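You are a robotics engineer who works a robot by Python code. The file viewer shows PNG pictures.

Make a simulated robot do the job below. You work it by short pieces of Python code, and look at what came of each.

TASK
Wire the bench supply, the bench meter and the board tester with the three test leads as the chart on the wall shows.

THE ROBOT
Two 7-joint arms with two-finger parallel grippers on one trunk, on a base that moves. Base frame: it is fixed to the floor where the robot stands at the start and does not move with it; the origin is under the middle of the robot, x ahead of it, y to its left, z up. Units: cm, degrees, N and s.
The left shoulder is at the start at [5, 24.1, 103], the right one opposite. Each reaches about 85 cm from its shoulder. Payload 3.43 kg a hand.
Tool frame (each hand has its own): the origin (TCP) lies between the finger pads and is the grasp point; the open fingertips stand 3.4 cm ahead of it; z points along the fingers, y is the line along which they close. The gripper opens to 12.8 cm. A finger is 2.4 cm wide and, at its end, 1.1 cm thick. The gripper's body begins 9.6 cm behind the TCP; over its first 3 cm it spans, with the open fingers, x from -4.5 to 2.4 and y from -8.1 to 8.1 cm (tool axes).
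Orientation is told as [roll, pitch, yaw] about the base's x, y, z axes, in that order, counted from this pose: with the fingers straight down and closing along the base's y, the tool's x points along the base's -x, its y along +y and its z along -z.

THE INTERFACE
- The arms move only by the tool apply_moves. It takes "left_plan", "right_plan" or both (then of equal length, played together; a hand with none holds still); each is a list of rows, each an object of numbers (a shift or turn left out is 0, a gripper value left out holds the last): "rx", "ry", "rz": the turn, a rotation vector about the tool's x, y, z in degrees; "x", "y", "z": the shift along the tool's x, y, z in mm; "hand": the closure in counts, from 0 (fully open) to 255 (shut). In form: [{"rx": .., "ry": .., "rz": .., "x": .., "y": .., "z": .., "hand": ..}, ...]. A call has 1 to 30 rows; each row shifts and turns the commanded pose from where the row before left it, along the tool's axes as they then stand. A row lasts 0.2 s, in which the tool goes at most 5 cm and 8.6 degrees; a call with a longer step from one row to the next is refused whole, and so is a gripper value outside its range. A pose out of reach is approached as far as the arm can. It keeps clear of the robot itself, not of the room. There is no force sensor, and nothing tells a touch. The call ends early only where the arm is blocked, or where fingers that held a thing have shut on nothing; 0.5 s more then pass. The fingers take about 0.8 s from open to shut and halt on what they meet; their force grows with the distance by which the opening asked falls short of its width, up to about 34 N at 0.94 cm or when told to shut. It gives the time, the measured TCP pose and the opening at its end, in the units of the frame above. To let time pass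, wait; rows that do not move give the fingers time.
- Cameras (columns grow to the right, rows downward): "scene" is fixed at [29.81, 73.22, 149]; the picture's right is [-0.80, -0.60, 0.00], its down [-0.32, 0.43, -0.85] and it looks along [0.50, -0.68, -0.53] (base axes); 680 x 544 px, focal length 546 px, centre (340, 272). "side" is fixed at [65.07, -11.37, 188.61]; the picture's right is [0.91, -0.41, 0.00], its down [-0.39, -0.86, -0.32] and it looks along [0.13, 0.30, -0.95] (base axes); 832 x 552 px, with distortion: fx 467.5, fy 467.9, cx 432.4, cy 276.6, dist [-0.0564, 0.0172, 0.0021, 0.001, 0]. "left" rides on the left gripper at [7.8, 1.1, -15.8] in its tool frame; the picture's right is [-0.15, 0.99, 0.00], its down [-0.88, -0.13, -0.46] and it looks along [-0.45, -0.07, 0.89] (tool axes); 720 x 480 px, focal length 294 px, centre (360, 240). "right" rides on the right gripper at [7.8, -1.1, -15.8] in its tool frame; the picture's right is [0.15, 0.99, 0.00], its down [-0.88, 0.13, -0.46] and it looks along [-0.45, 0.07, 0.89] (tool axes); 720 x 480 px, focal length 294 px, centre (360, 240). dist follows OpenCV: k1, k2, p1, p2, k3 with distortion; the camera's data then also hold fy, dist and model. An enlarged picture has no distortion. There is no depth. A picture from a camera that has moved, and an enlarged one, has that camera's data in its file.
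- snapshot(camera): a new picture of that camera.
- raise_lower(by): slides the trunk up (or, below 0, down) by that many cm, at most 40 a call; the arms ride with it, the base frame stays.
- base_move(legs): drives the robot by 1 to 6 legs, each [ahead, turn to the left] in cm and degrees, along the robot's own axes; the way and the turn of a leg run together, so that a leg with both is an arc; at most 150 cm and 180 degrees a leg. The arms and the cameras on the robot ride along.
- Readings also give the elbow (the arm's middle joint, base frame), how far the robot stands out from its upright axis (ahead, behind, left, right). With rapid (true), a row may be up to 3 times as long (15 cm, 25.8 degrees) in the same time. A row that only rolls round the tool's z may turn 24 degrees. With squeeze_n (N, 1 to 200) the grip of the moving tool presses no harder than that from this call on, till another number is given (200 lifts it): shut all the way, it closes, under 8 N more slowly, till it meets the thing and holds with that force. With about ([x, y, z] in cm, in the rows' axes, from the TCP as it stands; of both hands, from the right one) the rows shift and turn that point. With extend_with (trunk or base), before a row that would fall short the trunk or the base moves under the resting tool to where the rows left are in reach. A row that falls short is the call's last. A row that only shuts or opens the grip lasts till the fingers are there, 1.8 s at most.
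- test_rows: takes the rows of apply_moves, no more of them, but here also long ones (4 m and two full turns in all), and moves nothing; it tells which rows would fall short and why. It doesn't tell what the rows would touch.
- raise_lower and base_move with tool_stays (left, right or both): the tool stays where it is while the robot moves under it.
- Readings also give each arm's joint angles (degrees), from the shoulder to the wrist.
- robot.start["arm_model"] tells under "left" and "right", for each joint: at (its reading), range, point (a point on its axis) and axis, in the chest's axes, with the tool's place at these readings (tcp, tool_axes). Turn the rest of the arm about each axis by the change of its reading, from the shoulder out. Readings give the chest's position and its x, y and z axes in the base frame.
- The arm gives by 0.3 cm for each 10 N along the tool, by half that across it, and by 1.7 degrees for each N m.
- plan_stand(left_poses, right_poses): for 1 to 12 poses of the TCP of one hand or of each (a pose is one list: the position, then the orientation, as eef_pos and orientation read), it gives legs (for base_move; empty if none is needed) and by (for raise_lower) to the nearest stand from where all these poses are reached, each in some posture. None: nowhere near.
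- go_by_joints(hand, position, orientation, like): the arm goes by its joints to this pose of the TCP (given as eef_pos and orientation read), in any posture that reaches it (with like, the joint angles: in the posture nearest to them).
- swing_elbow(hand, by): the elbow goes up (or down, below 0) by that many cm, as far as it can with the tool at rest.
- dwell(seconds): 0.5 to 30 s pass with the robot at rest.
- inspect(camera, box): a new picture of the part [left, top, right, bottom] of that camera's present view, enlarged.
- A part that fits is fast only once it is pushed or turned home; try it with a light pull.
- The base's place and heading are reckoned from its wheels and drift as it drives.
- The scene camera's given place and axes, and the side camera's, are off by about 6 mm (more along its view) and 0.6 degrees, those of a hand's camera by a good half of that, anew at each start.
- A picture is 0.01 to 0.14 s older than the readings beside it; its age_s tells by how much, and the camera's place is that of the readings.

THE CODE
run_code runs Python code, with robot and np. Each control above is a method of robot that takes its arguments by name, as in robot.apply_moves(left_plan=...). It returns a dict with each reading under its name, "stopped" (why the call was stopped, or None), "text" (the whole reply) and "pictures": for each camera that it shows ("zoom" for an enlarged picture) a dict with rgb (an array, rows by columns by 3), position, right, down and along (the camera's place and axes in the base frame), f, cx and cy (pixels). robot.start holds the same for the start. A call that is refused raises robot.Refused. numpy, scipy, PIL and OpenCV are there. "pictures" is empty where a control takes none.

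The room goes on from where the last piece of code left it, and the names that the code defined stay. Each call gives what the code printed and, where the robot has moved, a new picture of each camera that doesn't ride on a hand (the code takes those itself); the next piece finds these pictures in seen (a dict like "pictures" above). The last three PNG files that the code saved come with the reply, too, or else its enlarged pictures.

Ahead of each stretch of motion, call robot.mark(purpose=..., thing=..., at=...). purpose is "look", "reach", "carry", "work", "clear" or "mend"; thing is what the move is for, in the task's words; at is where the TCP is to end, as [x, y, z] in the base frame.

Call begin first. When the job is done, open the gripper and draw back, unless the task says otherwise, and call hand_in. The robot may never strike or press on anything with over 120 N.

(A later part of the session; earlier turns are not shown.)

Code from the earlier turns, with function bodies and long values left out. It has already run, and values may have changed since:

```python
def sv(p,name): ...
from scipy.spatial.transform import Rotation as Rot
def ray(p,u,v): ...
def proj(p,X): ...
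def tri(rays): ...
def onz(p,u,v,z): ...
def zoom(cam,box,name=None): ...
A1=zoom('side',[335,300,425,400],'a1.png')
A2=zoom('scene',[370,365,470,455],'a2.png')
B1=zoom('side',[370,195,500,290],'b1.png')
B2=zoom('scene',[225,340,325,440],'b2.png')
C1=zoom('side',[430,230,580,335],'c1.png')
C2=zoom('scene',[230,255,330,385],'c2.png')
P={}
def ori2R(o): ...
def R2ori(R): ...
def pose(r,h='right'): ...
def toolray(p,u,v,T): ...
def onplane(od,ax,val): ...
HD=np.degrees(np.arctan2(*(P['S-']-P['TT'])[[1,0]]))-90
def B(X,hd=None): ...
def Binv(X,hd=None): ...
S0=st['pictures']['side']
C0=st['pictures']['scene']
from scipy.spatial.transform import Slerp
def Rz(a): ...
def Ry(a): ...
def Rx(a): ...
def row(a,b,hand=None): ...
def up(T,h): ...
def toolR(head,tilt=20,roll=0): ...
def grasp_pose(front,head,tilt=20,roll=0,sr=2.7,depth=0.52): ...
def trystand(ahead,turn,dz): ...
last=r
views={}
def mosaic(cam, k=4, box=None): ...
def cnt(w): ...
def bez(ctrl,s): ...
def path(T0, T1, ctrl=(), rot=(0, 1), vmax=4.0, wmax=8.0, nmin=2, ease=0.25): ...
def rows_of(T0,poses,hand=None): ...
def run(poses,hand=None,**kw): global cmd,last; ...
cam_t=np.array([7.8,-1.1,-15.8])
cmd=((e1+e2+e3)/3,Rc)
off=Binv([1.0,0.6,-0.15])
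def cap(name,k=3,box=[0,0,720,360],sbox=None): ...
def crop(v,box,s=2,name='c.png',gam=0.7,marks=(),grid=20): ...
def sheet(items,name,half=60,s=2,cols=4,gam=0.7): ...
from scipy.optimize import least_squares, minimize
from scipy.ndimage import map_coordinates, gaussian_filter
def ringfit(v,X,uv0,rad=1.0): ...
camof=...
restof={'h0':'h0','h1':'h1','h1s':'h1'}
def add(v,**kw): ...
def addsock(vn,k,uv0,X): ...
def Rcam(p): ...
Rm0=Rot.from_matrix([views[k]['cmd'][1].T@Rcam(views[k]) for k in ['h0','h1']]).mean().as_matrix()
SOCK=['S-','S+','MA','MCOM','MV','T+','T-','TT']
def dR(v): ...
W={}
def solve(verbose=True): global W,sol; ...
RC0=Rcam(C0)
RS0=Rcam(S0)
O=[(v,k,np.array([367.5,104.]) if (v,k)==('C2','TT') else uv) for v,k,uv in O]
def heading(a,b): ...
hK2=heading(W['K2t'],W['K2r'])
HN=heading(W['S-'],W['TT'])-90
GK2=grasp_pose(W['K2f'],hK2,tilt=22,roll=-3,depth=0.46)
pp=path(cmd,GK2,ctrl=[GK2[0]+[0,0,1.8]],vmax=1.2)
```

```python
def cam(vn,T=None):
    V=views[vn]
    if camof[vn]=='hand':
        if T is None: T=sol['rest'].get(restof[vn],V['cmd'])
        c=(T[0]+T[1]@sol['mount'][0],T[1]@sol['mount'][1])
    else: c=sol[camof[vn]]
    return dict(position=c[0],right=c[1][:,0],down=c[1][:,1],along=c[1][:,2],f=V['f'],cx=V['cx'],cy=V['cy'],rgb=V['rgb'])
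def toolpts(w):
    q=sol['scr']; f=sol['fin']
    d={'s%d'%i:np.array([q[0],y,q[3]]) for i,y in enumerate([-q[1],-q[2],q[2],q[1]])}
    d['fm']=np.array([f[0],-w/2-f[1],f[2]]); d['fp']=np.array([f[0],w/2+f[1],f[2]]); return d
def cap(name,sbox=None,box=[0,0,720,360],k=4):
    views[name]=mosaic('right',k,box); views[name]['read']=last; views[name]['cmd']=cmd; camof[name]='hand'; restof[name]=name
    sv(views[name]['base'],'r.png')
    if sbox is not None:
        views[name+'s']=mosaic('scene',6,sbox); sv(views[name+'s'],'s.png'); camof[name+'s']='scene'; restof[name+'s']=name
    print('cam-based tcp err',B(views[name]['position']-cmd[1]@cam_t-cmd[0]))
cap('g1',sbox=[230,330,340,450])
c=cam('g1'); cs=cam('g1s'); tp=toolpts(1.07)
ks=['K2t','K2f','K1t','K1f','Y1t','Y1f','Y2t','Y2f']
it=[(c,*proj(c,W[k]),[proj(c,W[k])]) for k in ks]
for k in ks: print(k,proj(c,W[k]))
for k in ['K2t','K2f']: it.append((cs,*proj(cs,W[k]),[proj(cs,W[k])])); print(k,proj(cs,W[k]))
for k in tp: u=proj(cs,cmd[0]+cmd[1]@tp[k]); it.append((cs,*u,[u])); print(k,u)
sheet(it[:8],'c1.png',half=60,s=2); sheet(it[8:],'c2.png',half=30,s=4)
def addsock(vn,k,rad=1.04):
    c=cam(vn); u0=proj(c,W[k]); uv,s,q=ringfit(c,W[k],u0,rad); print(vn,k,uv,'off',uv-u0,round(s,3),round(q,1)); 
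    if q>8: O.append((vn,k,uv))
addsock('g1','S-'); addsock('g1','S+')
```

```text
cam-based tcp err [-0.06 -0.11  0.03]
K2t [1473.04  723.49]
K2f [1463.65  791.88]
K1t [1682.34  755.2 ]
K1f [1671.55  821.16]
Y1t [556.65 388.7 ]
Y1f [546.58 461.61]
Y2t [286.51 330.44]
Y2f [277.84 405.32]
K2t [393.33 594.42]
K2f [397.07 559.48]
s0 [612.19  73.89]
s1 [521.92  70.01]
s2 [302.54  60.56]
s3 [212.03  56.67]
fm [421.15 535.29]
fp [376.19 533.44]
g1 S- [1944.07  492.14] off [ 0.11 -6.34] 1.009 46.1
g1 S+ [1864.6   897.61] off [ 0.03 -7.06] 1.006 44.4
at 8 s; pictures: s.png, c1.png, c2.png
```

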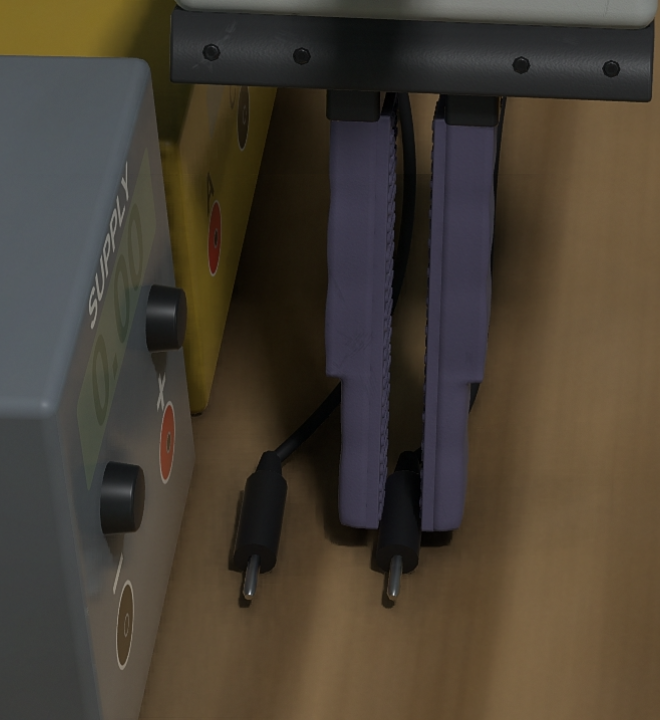

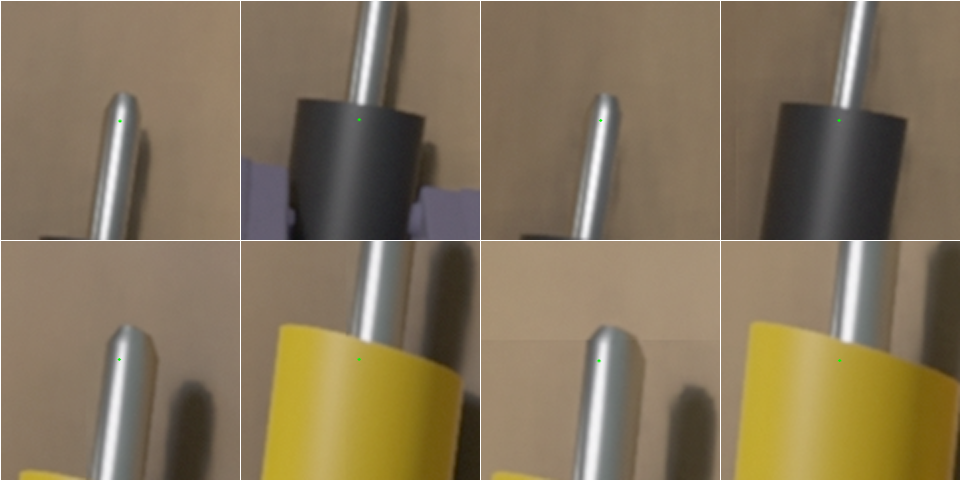

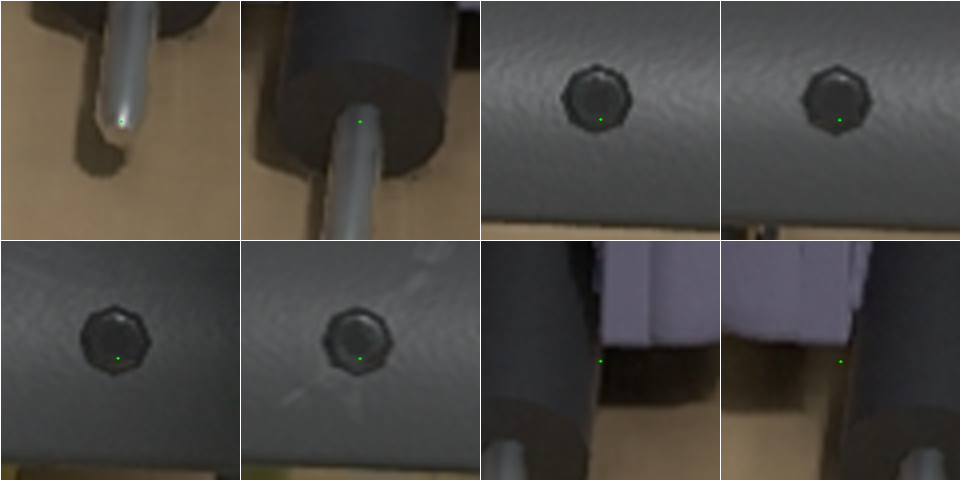

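```python
add('g1',K2t=(1474,718),K2f=(1464.7,785.8),K1t=(1684.3,750.3),K1f=(1674,816.3),Y1t=(562.5,383),Y1f=(552.5,456.5),Y2t=(293.5,324.5),Y2f=(286.5,401),fm=(1428.5,816),fp=(1495,825.5))
add('g1s',K2t=(393.4,594.3),K2f=(397.1,559),s0=(611.3,68.7),s1=(521.3,65.1),s2=(302,56),s3=(211.3,52.3),fm=(421.8,531),fp=(378.3,529.3))
views['g1']['loose']=2
solve()
Tg=sol['rest']['g1']; inh=lambda X,T: T[1].T@(X-T[0])
pf=inh(W['K2f'],Tg); pt=inh(W['K2t'],Tg); ax=inh(W['K2t'],Tg)-inh(W['K2r'],Tg); ax/=np.linalg.norm(ax); print(pf,pt,ax,np.degrees(np.arctan2(ax[2],ax[0])),np.degrees(ax[1]))
for y in (-1.5,-0.6,0.6): print('corner z',(Tg[0]+Tg[1]@np.array([-1.2,y,3.4]))[2])
```

```text
cost 21.20382605323497 146
scene [-0.33  0.92  0.62  0.35 -0.29  0.67] side [ 0.22  0.65 -0.33  0.05  0.04  0.01] mount [ 0.49 -0.38 -0.51 -0.15  0.11 -0.01] [  2.3    5.31   2.91 -10.45   1.12   0.08   3.41]
g1 [-0.01 -0.09  0.05] [0.06 0.16 0.05]
h0 [ 0.03 -0.01 -0.  ] [-0.02 -0.03 -0.04]
h1 [-0.03  0.03 -0.01] [ 0.    0.07 -0.02]
K1f [ 80.96 -18.23  80.5 ]
K1t [ 80.93 -17.01  80.49]
K2f [ 77.05 -18.37  80.5 ]
K2r [ 77.15 -21.12  80.49]
K2t [ 77.01 -17.14  80.49]
MA [ 83.33 -27.4   83.87]
MCOM [ 83.36 -32.99  83.87]
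MV [ 83.38 -38.57  83.87]
R1f [ 53.32 -25.01  80.48]
R1t [ 52.69 -23.96  80.5 ]
R2f [ 50.02 -26.95  80.49]
R2t [ 49.41 -25.92  80.5 ]
S+ [ 83.29 -19.22  83.87]
S- [ 83.26 -12.84  83.87]
T+ [ 83.41 -46.24  83.87]
T- [ 83.44 -51.42  83.86]
TT [ 83.46 -56.61  83.87]
Y1f [ 61.37 -15.75  80.5 ]
Y1t [ 61.39 -14.57  80.48]
Y2f [ 57.4  -15.69  80.5 ]
Y2t [ 57.41 -14.52  80.49]
matF [81.59 -6.23 80.21]
matN [45.79 -6.3  79.85]
[1.55 0.02 4.07] [2.68 0.02 4.55] [ 0.93 -0.    0.38] 22.15377673289839 -0.01135040244486009
corner z 80.01894982288194
corner z 80.06354362567822
corner z 80.12300202940659
at 8 s; pictures: none, as the robot has not moved
```

```python
OBS={'supply':([83.25,-22.3,79],[101,-9.7,94.6]),'knobL':([82.3,-13.7,87.6],[84,-12,89.4]),'knobR':([82.3,-20.1,87.6],[84,-18.35,89.4]),
 'meter':([83.33,-41.9,79],[101,-24.1,90.1]),'tester':([83.4,-59.2,79],[101,-43.7,88.2]),'flapT':([78.2,-90,100],[79.2,-57.3,108]),'flapB':([78.0,-90,87],[79.1,-58.3,100]),
 'box':([64.5,-90,79],[78,-62.8,86.5]),'table':([44,-92,70],[103,100,79.92])}
def boxpts(lo,hi,n=(5,9,9)):
    g=np.stack(np.meshgrid(*[np.linspace(a,b,k) for a,b,k in zip(lo,hi,n)]),-1).reshape(-1,3); return g
def grip_pts(w):
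    h=w/2; d={}
    d['tip']=np.vstack([boxpts([-1.2,s*h,-1],[1.2,s*(h+1.15),3.4],(5,3,12)) for s in(1,-1)])
    d['fing']=np.vstack([boxpts([-1.3,s*h,-9.6],[1.3,s*(h+1.7),-1],(5,3,24)) for s in(1,-1)])
    d['body']=boxpts([-2.4,-6.45,-15],[2.4,6.45,-9.6],(9,27,9)); d['box']=boxpts([-5,-1.8,-16.5],[-2.4,1.8,-12.3]); d['cam']=boxpts([6.3,-3.3,-20],[10.8,0.4,-15.3]); d['wrist']=boxpts([-4.2,-4.2,-28],[4.2,4.2,-15])
    return d
def clear(poses,w,lim=2.0):
    G=grip_pts(w); best={}
    for i,T in enumerate(poses):
        for g,pts in G.items():
            X=(T[0]+pts@T[1].T)@Rz(HD)
            for o,(lo,hi) in OBS.items():
                q=np.maximum(np.array(lo)-X,X-np.array(hi)); d=(np.linalg.norm(np.maximum(q,0),axis=1)+np.minimum(q.max(1),0)).min()
                if d<best.get((g,o),(lim,))[0]: best[(g,o)]=(round(float(d),2),i)
    print('clear',best)
NV=Rz(HN)@np.array([1.,0,0]); LV=Rz(HN)@np.array([0,1.,0]); ZV=np.array([0,0,1.])
def ins_pose(sock,gap,roll=0):
    tilt=np.degrees(np.arctan2(ax[2],ax[0])); R=toolR(HN,tilt,roll)
    a=R@ax; R=Rot.from_rotvec(np.cross(a,NV)).as_matrix()@R
    return W[sock]-gap*NV-R@pf,R
I=ins_pose('T-',2.1,-11)
pp=path(cmd,I,ctrl=[cmd[0]+Binv([-2,-1.5,7]),I[0]+Binv([-14,3,3])],rot=(0.03,0.92),vmax=3.5)
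print(len(pp)); clear(pp,1.1); clear([ins_pose('T-',-0.2,-11)],2.6); print(robot.test_rows(right_plan=rows_of(cmd,pp))['text'])
for T in pp: print(B(T[0]+T[1]@pt),R2ori(T[1]))
```

```text
17
clear {('tip', 'table'): (0.94, 0), ('body', 'supply'): (0.77, 0)}
clear {('tip', 'tester'): (0.32, 0), ('fing', 'tester'): (1.91, 0)}
every row is in reach
[ 76.71 -17.39  81.34] [  3.24  21.96 -52.41]
[ 76.24 -18.41  82.51] [  3.4   21.81 -54.51]
[ 75.8  -20.11  83.55] [  3.81  21.48 -59.58]
[ 75.49 -22.15  84.3 ] [  4.39  21.09 -66.18]
[ 75.26 -24.5   84.86] [  5.12  20.73 -73.85]
[ 75.12 -26.88  85.25] [  5.89  20.46 -81.51]
[ 75.04 -29.32  85.52] [  6.7   20.28 -89.16]
[ 75.01 -31.84  85.71] [  7.51  20.21 -96.8 ]
[ 75.02 -34.45  85.82] [   8.34   20.24 -104.45]
[ 75.11 -37.16  85.86] [   9.15   20.38 -112.1 ]
[ 75.3  -39.99  85.83] [   9.93   20.61 -119.75]
[ 75.7  -42.99  85.69] [  10.68   20.94 -127.42]
[ 76.6  -46.34  85.39] [  11.38   21.36 -135.1 ]
[ 78.25 -49.14  84.9 ] [  11.78   21.67 -139.99]
[ 80.09 -50.55  84.42] [  11.85   21.73 -140.85]
[ 81.6  -51.18  84.06] [  11.85   21.73 -140.85]
[ 82.57 -51.43  83.85] [  11.85   21.73 -140.85]
at 8 s; pictures: scene, side
```

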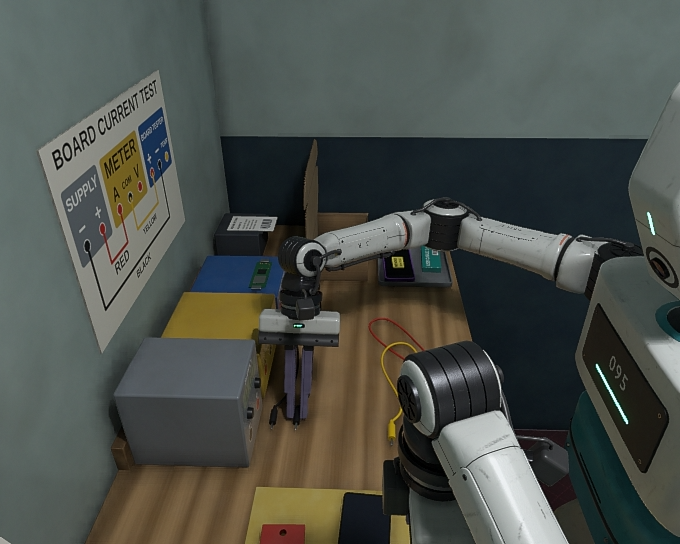

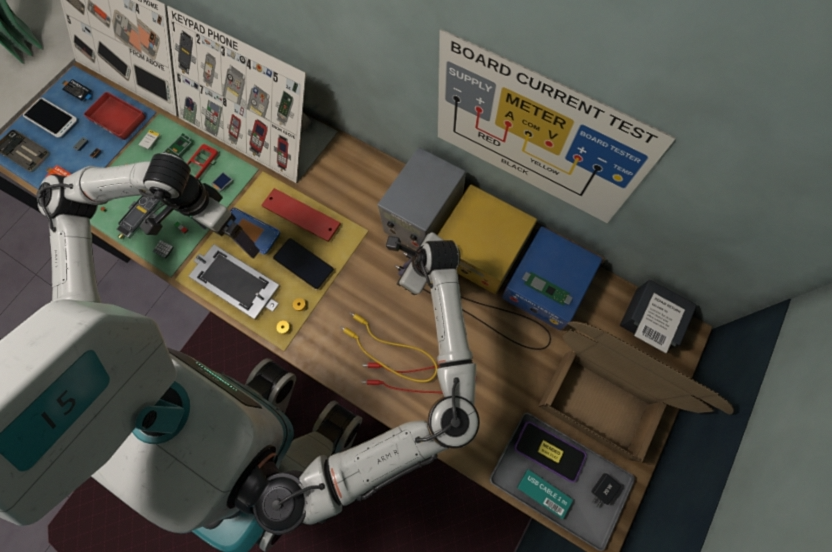

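```python
pp=path(cmd,I,ctrl=[cmd[0]+Binv([-4,-2,13]),I[0]+Binv([-15,3,6])],rot=(0.03,0.92),vmax=3.5)
print(len(pp)); clear(pp,1.1); t=robot.test_rows(right_plan=rows_of(cmd,pp))['text']; print(t)
assert 'every row' in t
robot.mark(purpose='carry',thing='black test lead to the board tester minus socket',at=ins_pose('T-',0,-11)[0].tolist())
run(pp); cap('i1',sbox=[240,215,340,325])
crop(views['i1'],[1260,560,1700,900],2,'c1.png');
```

```text
19
clear {('tip', 'table'): (0.92, 0), ('body', 'supply'): (0.65, 0)}
every row is in reach
stopped None t 12.3 cmd [ 78.37 -50.82  86.99] err [-0.13 -0.06  0.02] [-0.13 -0.2   0.26] w 1.07 
  q [97.7, 64.2, -90.9, 87.5, -105.5, 79.9, 22.1] elbow [ 41.28 -57.21 105.11] chest [20.6, 6.55, 103.0]
cam-based tcp err [-0.17  0.15 -0.09]
at 12 s; pictures: scene, side, r.png, s.png, c1.png
```

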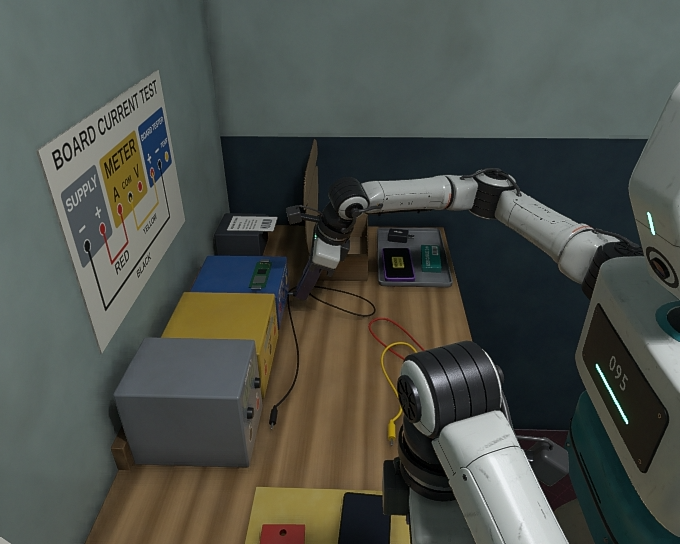

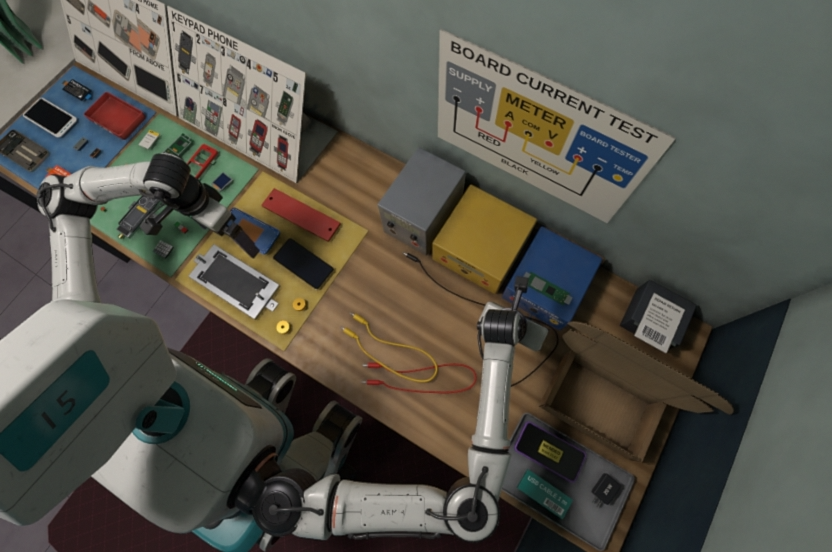

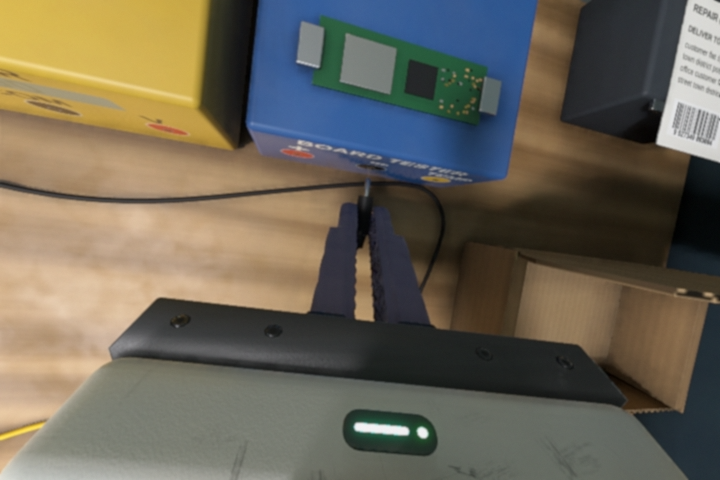

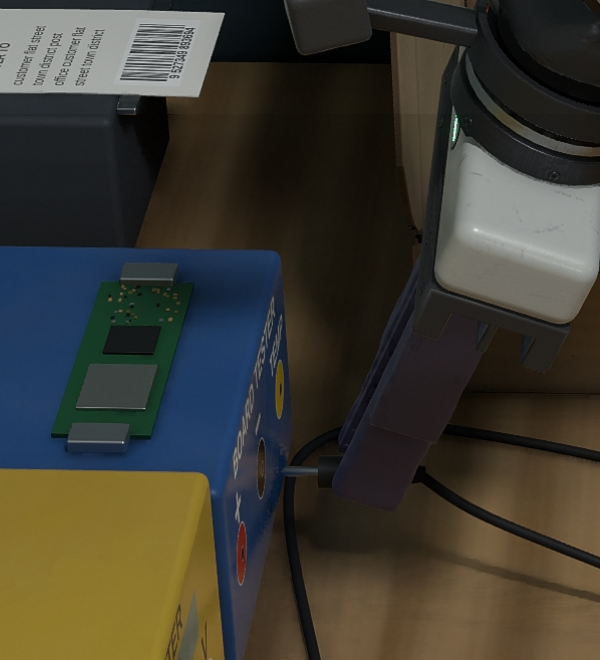

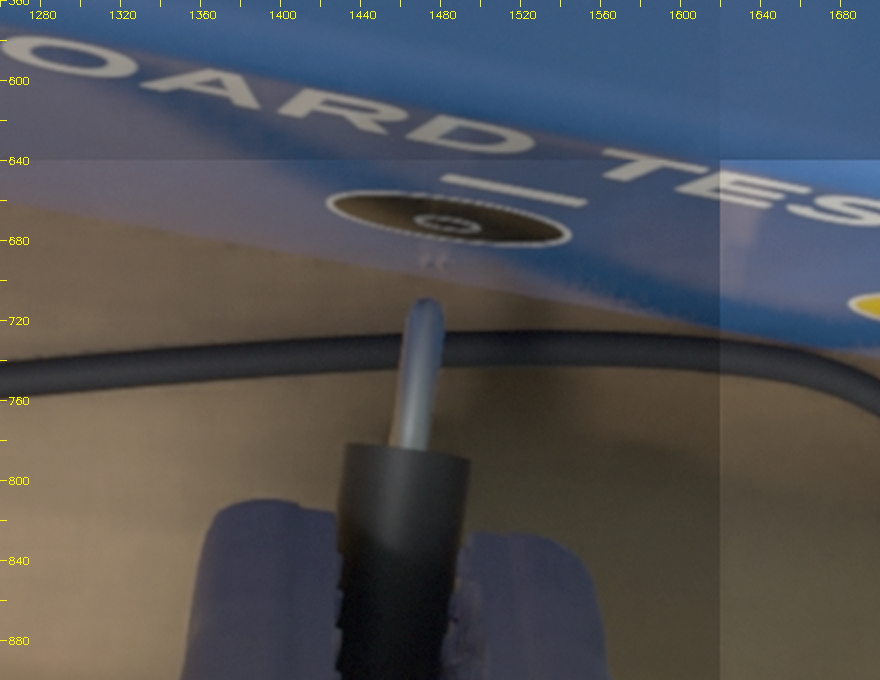

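```python
cs=cam('i1s'); c=cam('i1')
mk=[proj(cs,W['T-']),proj(cs,cmd[0]+cmd[1]@pt),proj(cs,cmd[0]+cmd[1]@pf),proj(cs,cmd[0]+cmd[1]@(pf-3.75*ax))]; print(mk)
crop(cs,[240,420,440,520],5,'c1.png',gam=0.55,marks=mk)
for k in ['MCOM','MV','T+','T-','TT']: addsock('i1',k)
print(proj(c,cmd[0]+cmd[1]@pt),proj(c,cmd[0]+cmd[1]@pf))
```

```text
[array([260.99, 468.34]), array([285.32, 469.03]), array([319.63, 469.41]), array([424.56, 471.32])]
i1 MCOM [218.63 434.08] off [-1.61 -6.79] 1.044 26.8
i1 MV [673.82 518.97] off [ 1.21 -4.  ] 1.032 27.5
i1 T+ [1190.57  615.28] off [ 3.13 -1.24] 1.044 17.2
i1 T- [1484.03  670.  ] off [3.04 0.9 ] 1.036 31.0
i1 TT [1742.9   718.28] off [3.1  2.03] 1.032 27.9
[1474.47  717.94] [1465.08  786.13]
at 12 s; pictures: c1.png
```

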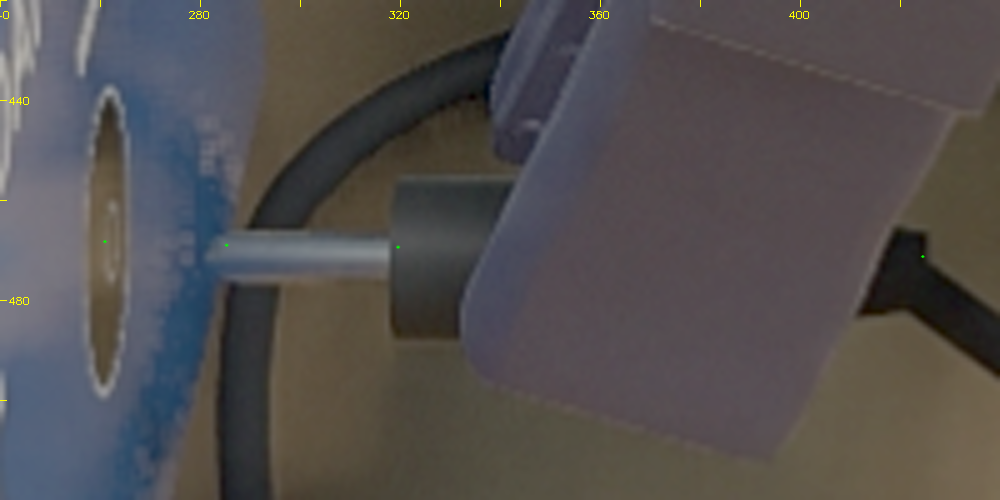

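```python
def relerr(name,sock,h_s,h_t,s_s,s_t):
    # shift of the hand (base axes) that explains socket and pin tip in the hand and scene cameras
    T=views[name]['cmd']; cs=cam(name+'s')
    def f(d):
        T2=(T[0]+d,T[1]); c=cam(name,T2); tip=T2[0]+T2[1]@pt
        return np.r_[(proj(c,W[sock])-proj(c,tip)-(np.array(h_s)-h_t))/57,(proj(cs,W[sock])-proj(cs,tip)-(np.array(s_s)-s_t))/30]
    r=least_squares(f,np.zeros(3)); print('hand offset',B(r.x),'res',r.fun); return r.x
d=relerr('i1','T-',(1484,670),(1473,717.5),(261.3,468.4),(285.2,471.2))
def press(sock,d,roll,over=0.3,gaps=(1.75,1.4,1.0,0.55,0.15)):
    pp=[]
    for i,g in enumerate(list(gaps)+[-over*0.5,-over]):
        T=ins_pose(sock,g,roll); pp.append((T[0]-d,T[1]))
    return run(pp)
robot.mark(purpose='work',thing='press the black plug into the board tester minus socket',at=(ins_pose('T-',0,-11)[0]-d).tolist())
press('T-',d,-11)
cap('p1',sbox=[240,215,340,325])
crop(views['p1'],[1260,620,1700,960],2,'c1.png'); crop(views['p1s'],[220,420,420,520],5,'c2.png',gam=0.55);
```

```text
hand offset [ 0.01  0.08 -0.04] res [ 0. -0.  0.  0.]
stopped None t 14.2 cmd [ 80.76 -50.89  87.03] err [-0.33  0.01  0.08] [-0.49  0.67  0.17] w 1.07 
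  q [97.4, 59.6, -90.5, 80.3, -104.8, 80.1, 19.5] elbow [ 43.45 -56.01 105.08] chest [20.56, 6.51, 103.0]
cam-based tcp err [-0.    0.18 -0.01]
at 14 s; pictures: scene, side, s.png, c1.png, c2.png
```

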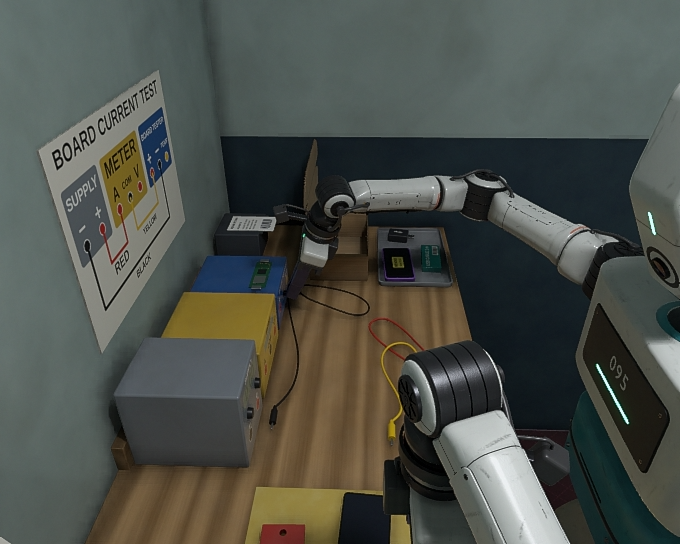

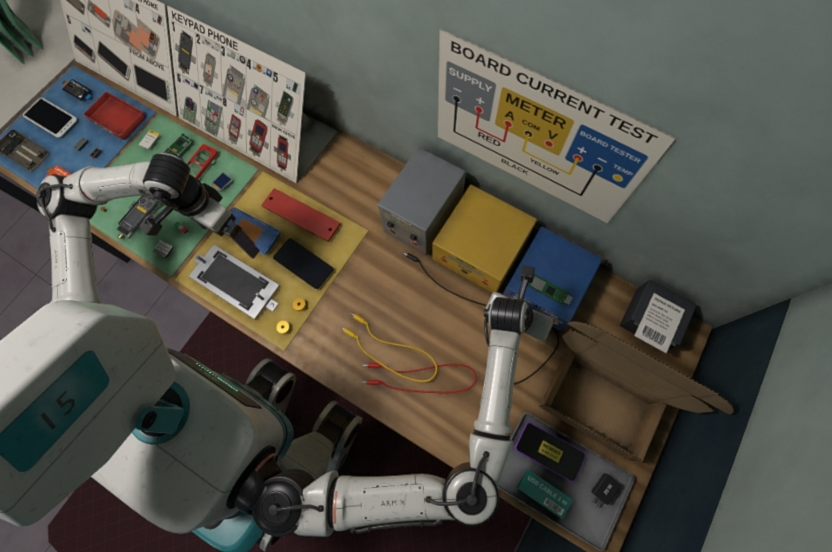

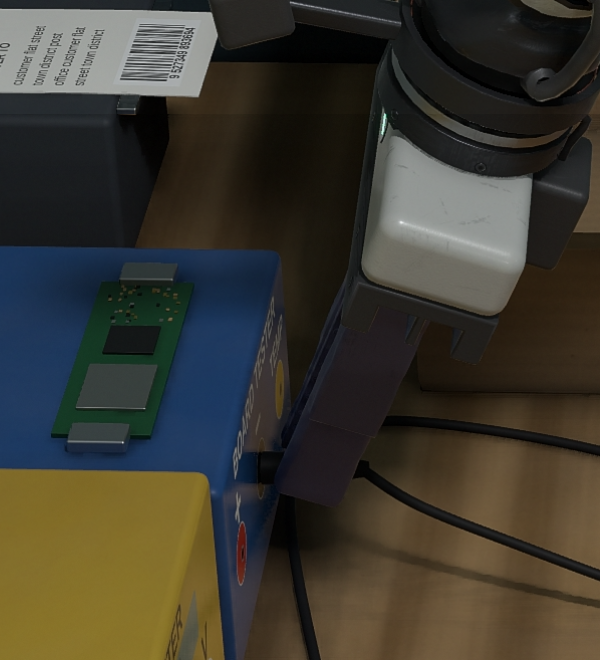

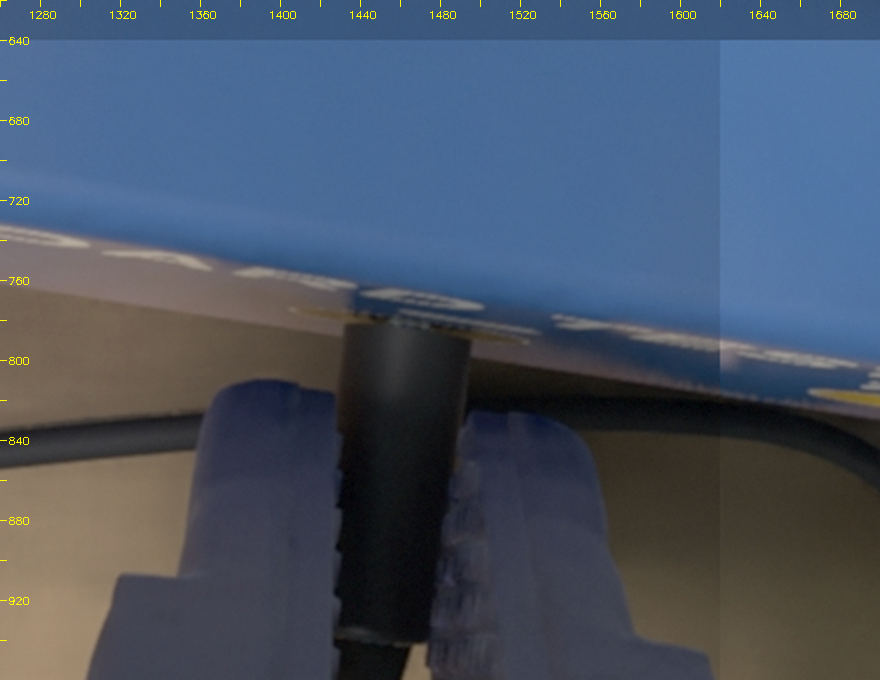

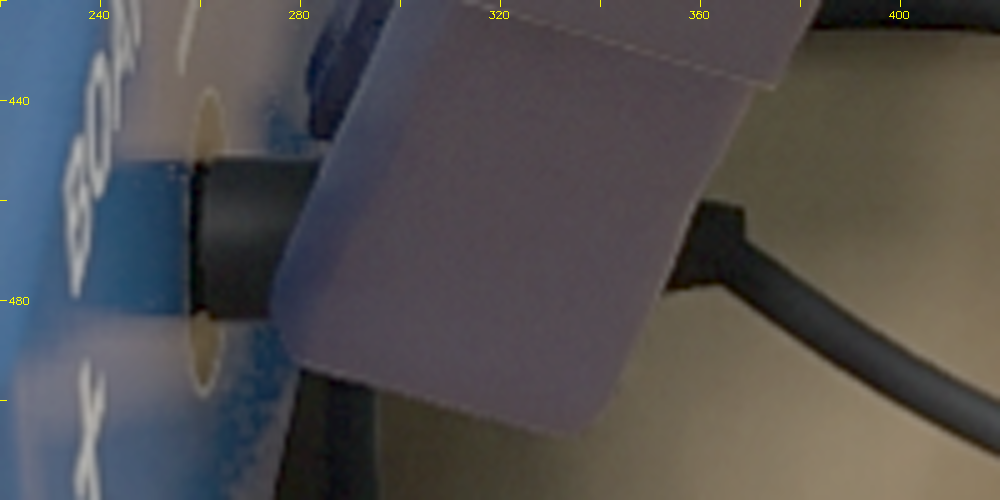

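```python
def pull(sock,d,roll,g=0.12):
    T=ins_pose(sock,g,roll); T=(T[0]-d,T[1]); return run([T])
robot.mark(purpose='work',thing='light pull on the black plug',at=(ins_pose('T-',0.12,-11)[0]-d).tolist())
pull('T-',d,-11)
cap('q1',sbox=[240,215,340,325],box=[0,0,720,360])
crop(views['q1'],[1260,620,1700,960],2,'c1.png'); crop(views['q1s'],[220,420,420,520],5,'c2.png',gam=0.55);
```

```text
stopped None t 14.8 cmd [ 80.34 -50.89  87.03] err [0.1  0.02 0.04] [-0.31  0.17  0.1 ] w 1.07 
  q [97.3, 60.2, -90.5, 81.3, -105.3, 79.8, 20.0] elbow [ 43.1  -55.79 105.2 ] chest [20.45, 6.57, 102.98]
cam-based tcp err [ 0.17  0.18 -0.14]
at 15 s; pictures: scene, side, s.png, c1.png, c2.png
```

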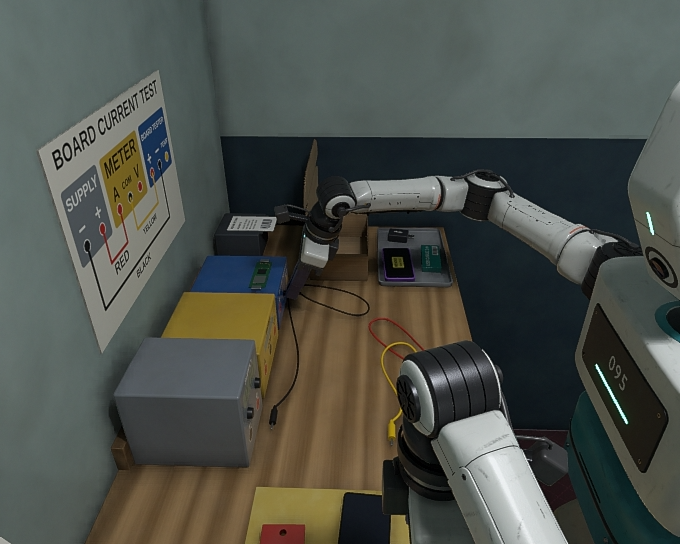

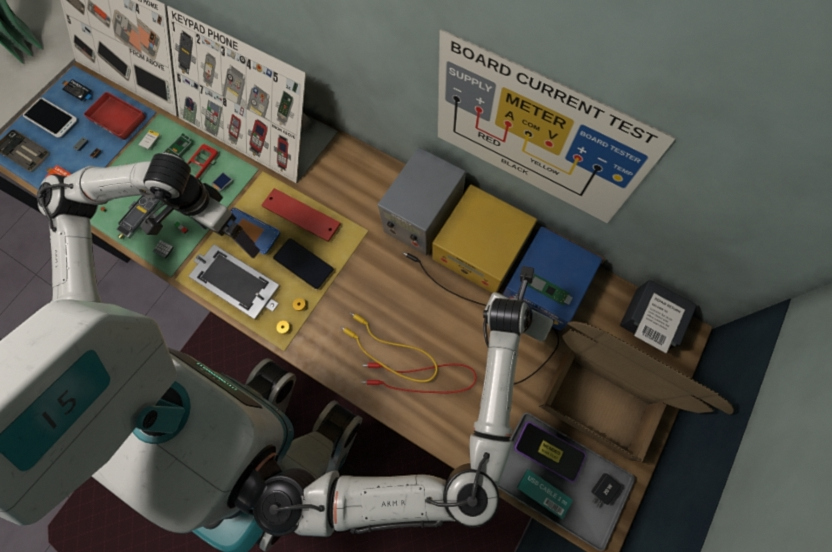

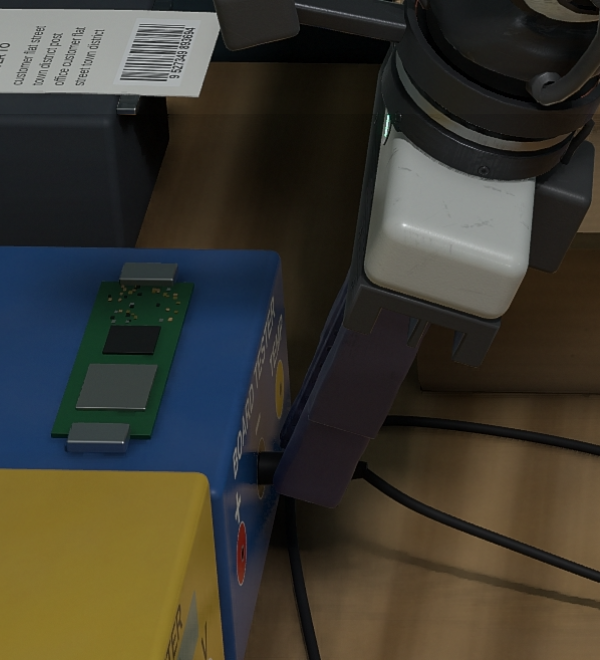

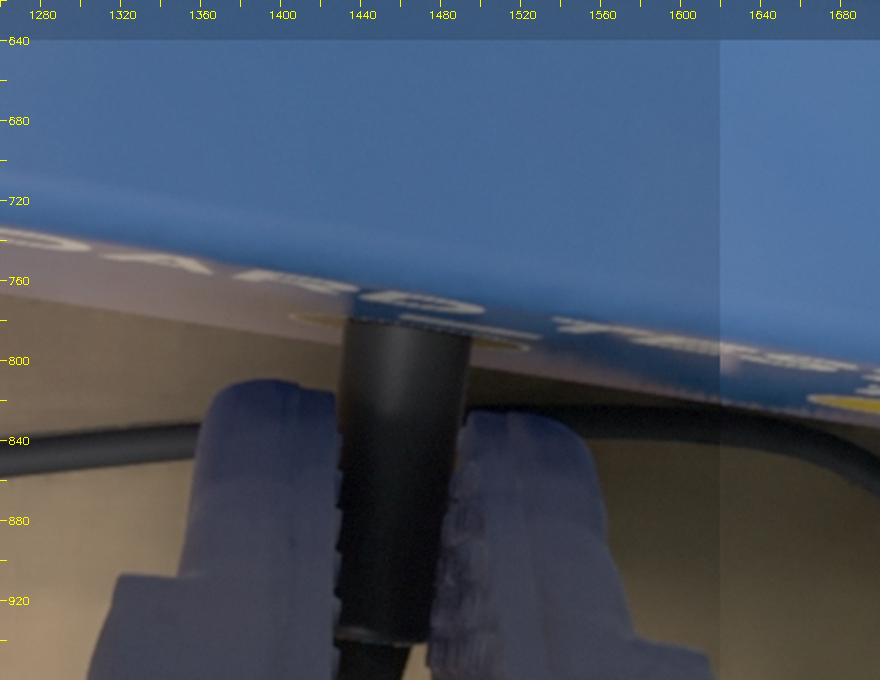

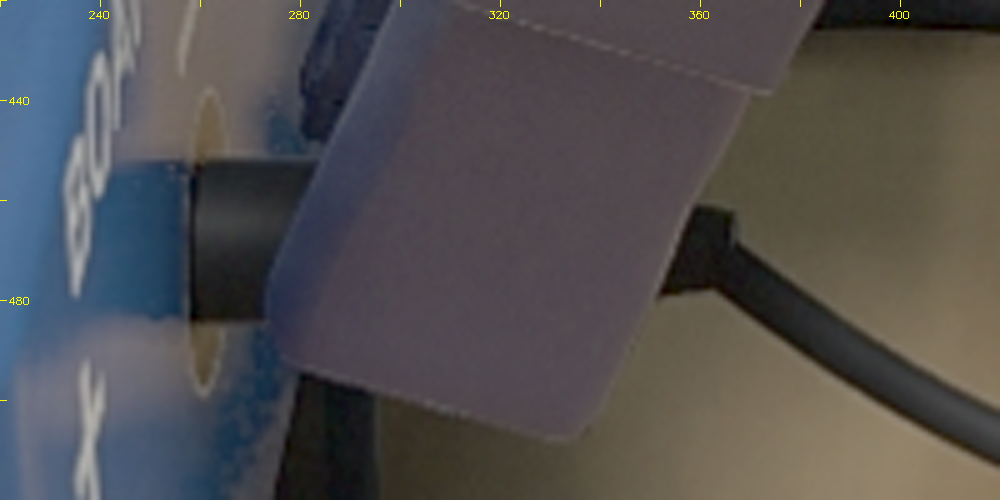

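```python
views['k0s']=mosaic('scene',6,[230,370,340,450]); camof['k0s']='scene'; cs=cam('k0s')
crop(cs,[150,180,350,400],4,'c1.png',marks=[proj(cs,W['K1t']),proj(cs,W['K1f'])])
hK1=HD+91.8
for tilt in (24,26,28):
  for roll in (-3,-5,-7):
    G=grasp_pose(W['K1f']-0.1*NV,hK1,tilt=tilt,roll=roll,depth=0.48,sr=2.6); print(tilt,roll,end=' '); clear([G],2.1,1.6)
```

```text
24 -3 clear {('tip', 'supply'): (0.09, 0), ('tip', 'meter'): (1.58, 0), ('tip', 'table'): (-0.01, 0), ('fing', 'supply'): (-0.27, 0), ('fing', 'knobR'): (1.13, 0), ('fing', 'meter'): (-0.09, 0), ('body', 'supply'): (0.34, 0), ('body', 'meter'): (1.45, 0)}
24 -5 clear {('tip', 'supply'): (0.08, 0), ('tip', 'table'): (-0.09, 0), ('fing', 'supply'): (-0.14, 0), ('fing', 'knobR'): (1.11, 0), ('fing', 'meter'): (0.15, 0), ('body', 'supply'): (0.36, 0), ('body', 'meter'): (1.54, 0)}
24 -7 clear {('tip', 'supply'): (0.07, 0), ('tip', 'table'): (-0.16, 0), ('fing', 'supply'): (0.0, 0), ('fing', 'knobR'): (1.08, 0), ('fing', 'meter'): (0.37, 0), ('body', 'supply'): (0.37, 0)}
26 -3 clear {('tip', 'supply'): (0.09, 0), ('tip', 'meter'): (1.45, 0), ('tip', 'table'): (-0.01, 0), ('fing', 'supply'): (-0.25, 0), ('fing', 'knobR'): (1.35, 0), ('fing', 'meter'): (-0.13, 0), ('body', 'supply'): (0.81, 0), ('body', 'meter'): (1.22, 0)}
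26 -5 clear {('tip', 'supply'): (0.08, 0), ('tip', 'meter'): (1.47, 0), ('tip', 'table'): (-0.09, 0), ('fing', 'supply'): (-0.12, 0), ('fing', 'knobR'): (1.32, 0), ('fing', 'meter'): (0.08, 0), ('body', 'supply'): (0.82, 0), ('body', 'meter'): (1.31, 0)}
26 -7 clear {('tip', 'supply'): (0.07, 0), ('tip', 'meter'): (1.51, 0), ('tip', 'table'): (-0.16, 0), ('fing', 'supply'): (-0.01, 0), ('fing', 'knobR'): (1.29, 0), ('fing', 'meter'): (0.3, 0), ('body', 'supply'): (0.84, 0), ('body', 'meter'): (1.42, 0)}
28 -3 clear {('tip', 'supply'): (0.09, 0), ('tip', 'meter'): (1.31, 0), ('tip', 'table'): (-0.01, 0), ('fing', 'supply'): (-0.26, 0), ('fing', 'knobR'): (1.57, 0), ('fing', 'meter'): (-0.15, 0), ('body', 'supply'): (1.27, 0), ('body', 'meter'): (0.98, 0)}
28 -5 clear {('tip', 'supply'): (0.08, 0), ('tip', 'meter'): (1.34, 0), ('tip', 'table'): (-0.09, 0), ('fing', 'supply'): (-0.11, 0), ('fing', 'knobR'): (1.54, 0), ('fing', 'meter'): (0.04, 0), ('body', 'supply'): (1.28, 0), ('body', 'meter'): (1.06, 0)}
28 -7 clear {('tip', 'supply'): (0.07, 0), ('tip', 'meter'): (1.38, 0), ('tip', 'table'): (-0.16, 0), ('fing', 'supply'): (0.03, 0), ('fing', 'knobR'): (1.51, 0), ('fing', 'meter'): (0.25, 0), ('body', 'supply'): (1.3, 0), ('body', 'meter'): (1.18, 0)}
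at 15 s; pictures: c1.png
```

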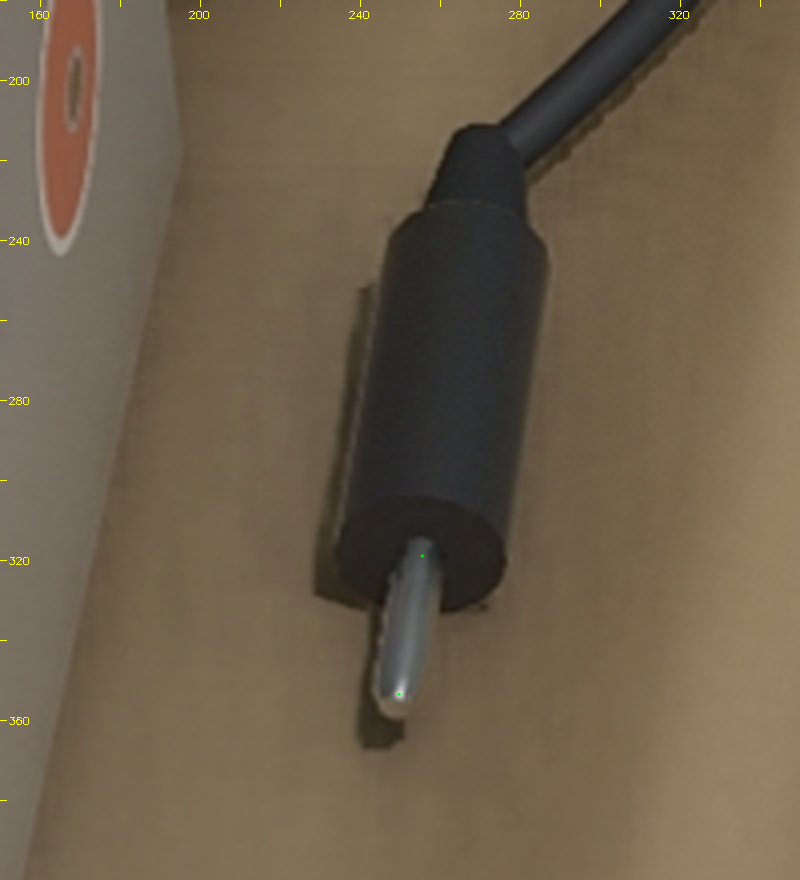

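```python
def grip_pts(w):
    h=w/2; d={}
    d['tip']=np.vstack([boxpts([-1.2,s*h,-1],[1.2,s*(h+1.14),3.4],(5,3,12)) for s in(1,-1)])
    d['fing']=np.vstack([boxpts([-1.3,s*h,-9.6],[1.3,s*(h+1.6),-0.9],(5,3,24)) for s in(1,-1)])
    d['body']=boxpts([-2.4,-6.45,-15],[2.4,6.45,-9.6],(9,27,9)); d['box']=boxpts([-5,-1.8,-16.5],[-2.4,1.8,-12.3]); d['cam']=boxpts([6.3,-3.3,-20],[10.8,0.4,-15.3]); d['wrist']=boxpts([-4.2,-4.2,-28],[4.2,4.2,-15])
    return d
OBS['supply']=([83.29,-22.3,79],[101,-9.7,94.6])
GK1=grasp_pose(W['K1f']-0.03*NV,HD+89,tilt=26,roll=-5,depth=0.47,sr=2.6); clear([GK1],1.9,1.6)
def back(T,d): return (T[0]-d*T[1][:,2],T[1])
Rt=back(cmd,3.5); pr_=path(cmd,Rt,vmax=1.6)
H=back(GK1,2.6); H=(H[0]-0.25*NV,H[1])
pp=path(Rt,H,ctrl=[Rt[0]+Binv([-5,5,6]),H[0]+Binv([-7,-5,9])],rot=(0.0,0.9),vmax=3.5)
clear(pr_,1.9); clear(pp,1.9); clear(pp[:-2],1.9)
t=robot.test_rows(right_plan=rows_of(cmd,pr_+pp+[GK1]))['text']; print(len(pp),t)
```

```text
clear {('tip', 'supply'): (0.29, 0), ('tip', 'meter'): (1.49, 0), ('tip', 'table'): (-0.07, 0), ('fing', 'supply'): (0.21, 0), ('fing', 'knobR'): (1.42, 0), ('fing', 'meter'): (0.47, 0), ('body', 'supply'): (1.04, 0), ('body', 'meter'): (1.35, 0)}
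clear {('tip', 'tester'): (1.05, 0)}
clear {('tip', 'supply'): (0.76, 16), ('tip', 'knobR'): (1.54, 16), ('tip', 'meter'): (1.19, 16), ('fing', 'supply'): (0.71, 16), ('fing', 'knobR'): (1.54, 16), ('fing', 'meter'): (0.72, 16)}
clear {}
17 every row is in reach
at 15 s; pictures: scene, side
```

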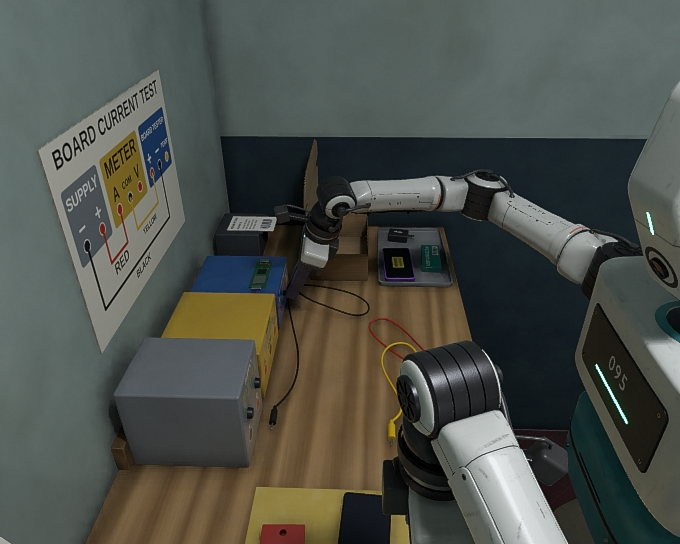

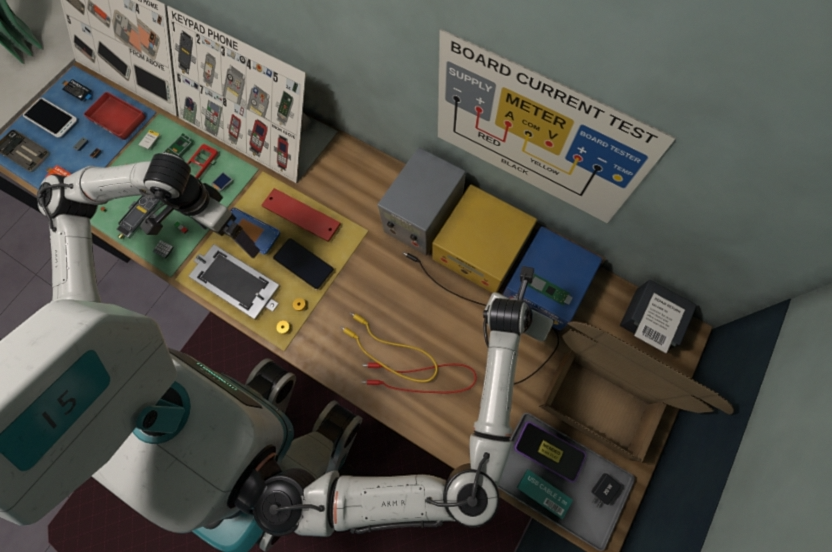

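```python
def lerp(A,Bp,s): return ((1-s)*A[0]+s*Bp[0],Slerp([0,1],Rot.from_matrix([A[1],Bp[1]]))(s).as_matrix())
def soft(pp): return pp[:-1]+[lerp(pp[-2],pp[-1],0.72),pp[-1]]
robot.mark(purpose='clear',thing='black plug in the board tester',at=Rt[0].tolist())
run([cmd]+pr_,cnt(1.9))
robot.mark(purpose='reach',thing='black test lead, second plug',at=GK1[0].tolist())
run(soft(pp))
cap('h2',sbox=[220,300,330,450])
c=cam('h2'); cs=cam('h2s'); tp=toolpts(last['right_gripper_width'])
ks=['K1t','K1f','Y1t','Y2t']
it=[(c,*proj(c,W[k]),[proj(c,W[k])]) for k in ks]
for k in ks: print(k,proj(c,W[k]))
for k in tp: u=proj(cs,cmd[0]+cmd[1]@tp[k]); it.append((cs,*u,[u])); print(k,u)
sheet(it[:4],'c1.png',half=60,s=2); sheet(it[4:],'c2.png',half=30,s=4)
addsock('h2','S-'); addsock('h2','S+')
```

```text
stopped None t 16.2 cmd [ 79.02 -50.27  90.21] err [0.07 0.17 0.07] [-0.25  0.09  0.2 ] w 1.98 
  q [100.4, 61.3, -88.8, 84.4, -104.4, 84.5, 20.8] elbow [ 42.6  -56.37 105.99] chest [20.39, 6.5, 103.03]
stopped None t 20.3 cmd [ 80.13 -22.37  85.93] err [-0.06  0.32 -0.04] [ 0.    0.18 -0.04] w 1.98 
  q [90.1, 36.9, -82.5, 69.2, -73.4, 78.8, -57.9] elbow [ 52.12 -46.82 103.4 ] chest [20.48, 6.56, 103.23]
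cam-based tcp err [ 0.02  0.21 -0.06]
K1t [1479.05  694.85]
K1f [1473.56  755.05]
Y1t [409.42 396.97]
Y2t [149.18 351.11]
s0 [573.92 157.49]
s1 [484.57 148.23]
s2 [267.98 125.78]
s3 [178.85 116.55]
fm [375.72 625.09]
fp [298.84 616.98]
h2 S- [1666.83  449.73] off [-3.82  8.07] 1.013 37.1
h2 S+ [1626.92  810.6 ] off [-3.4   8.07] 1.009 27.2
at 20 s; pictures: scene, side, s.png, c1.png, c2.png
```

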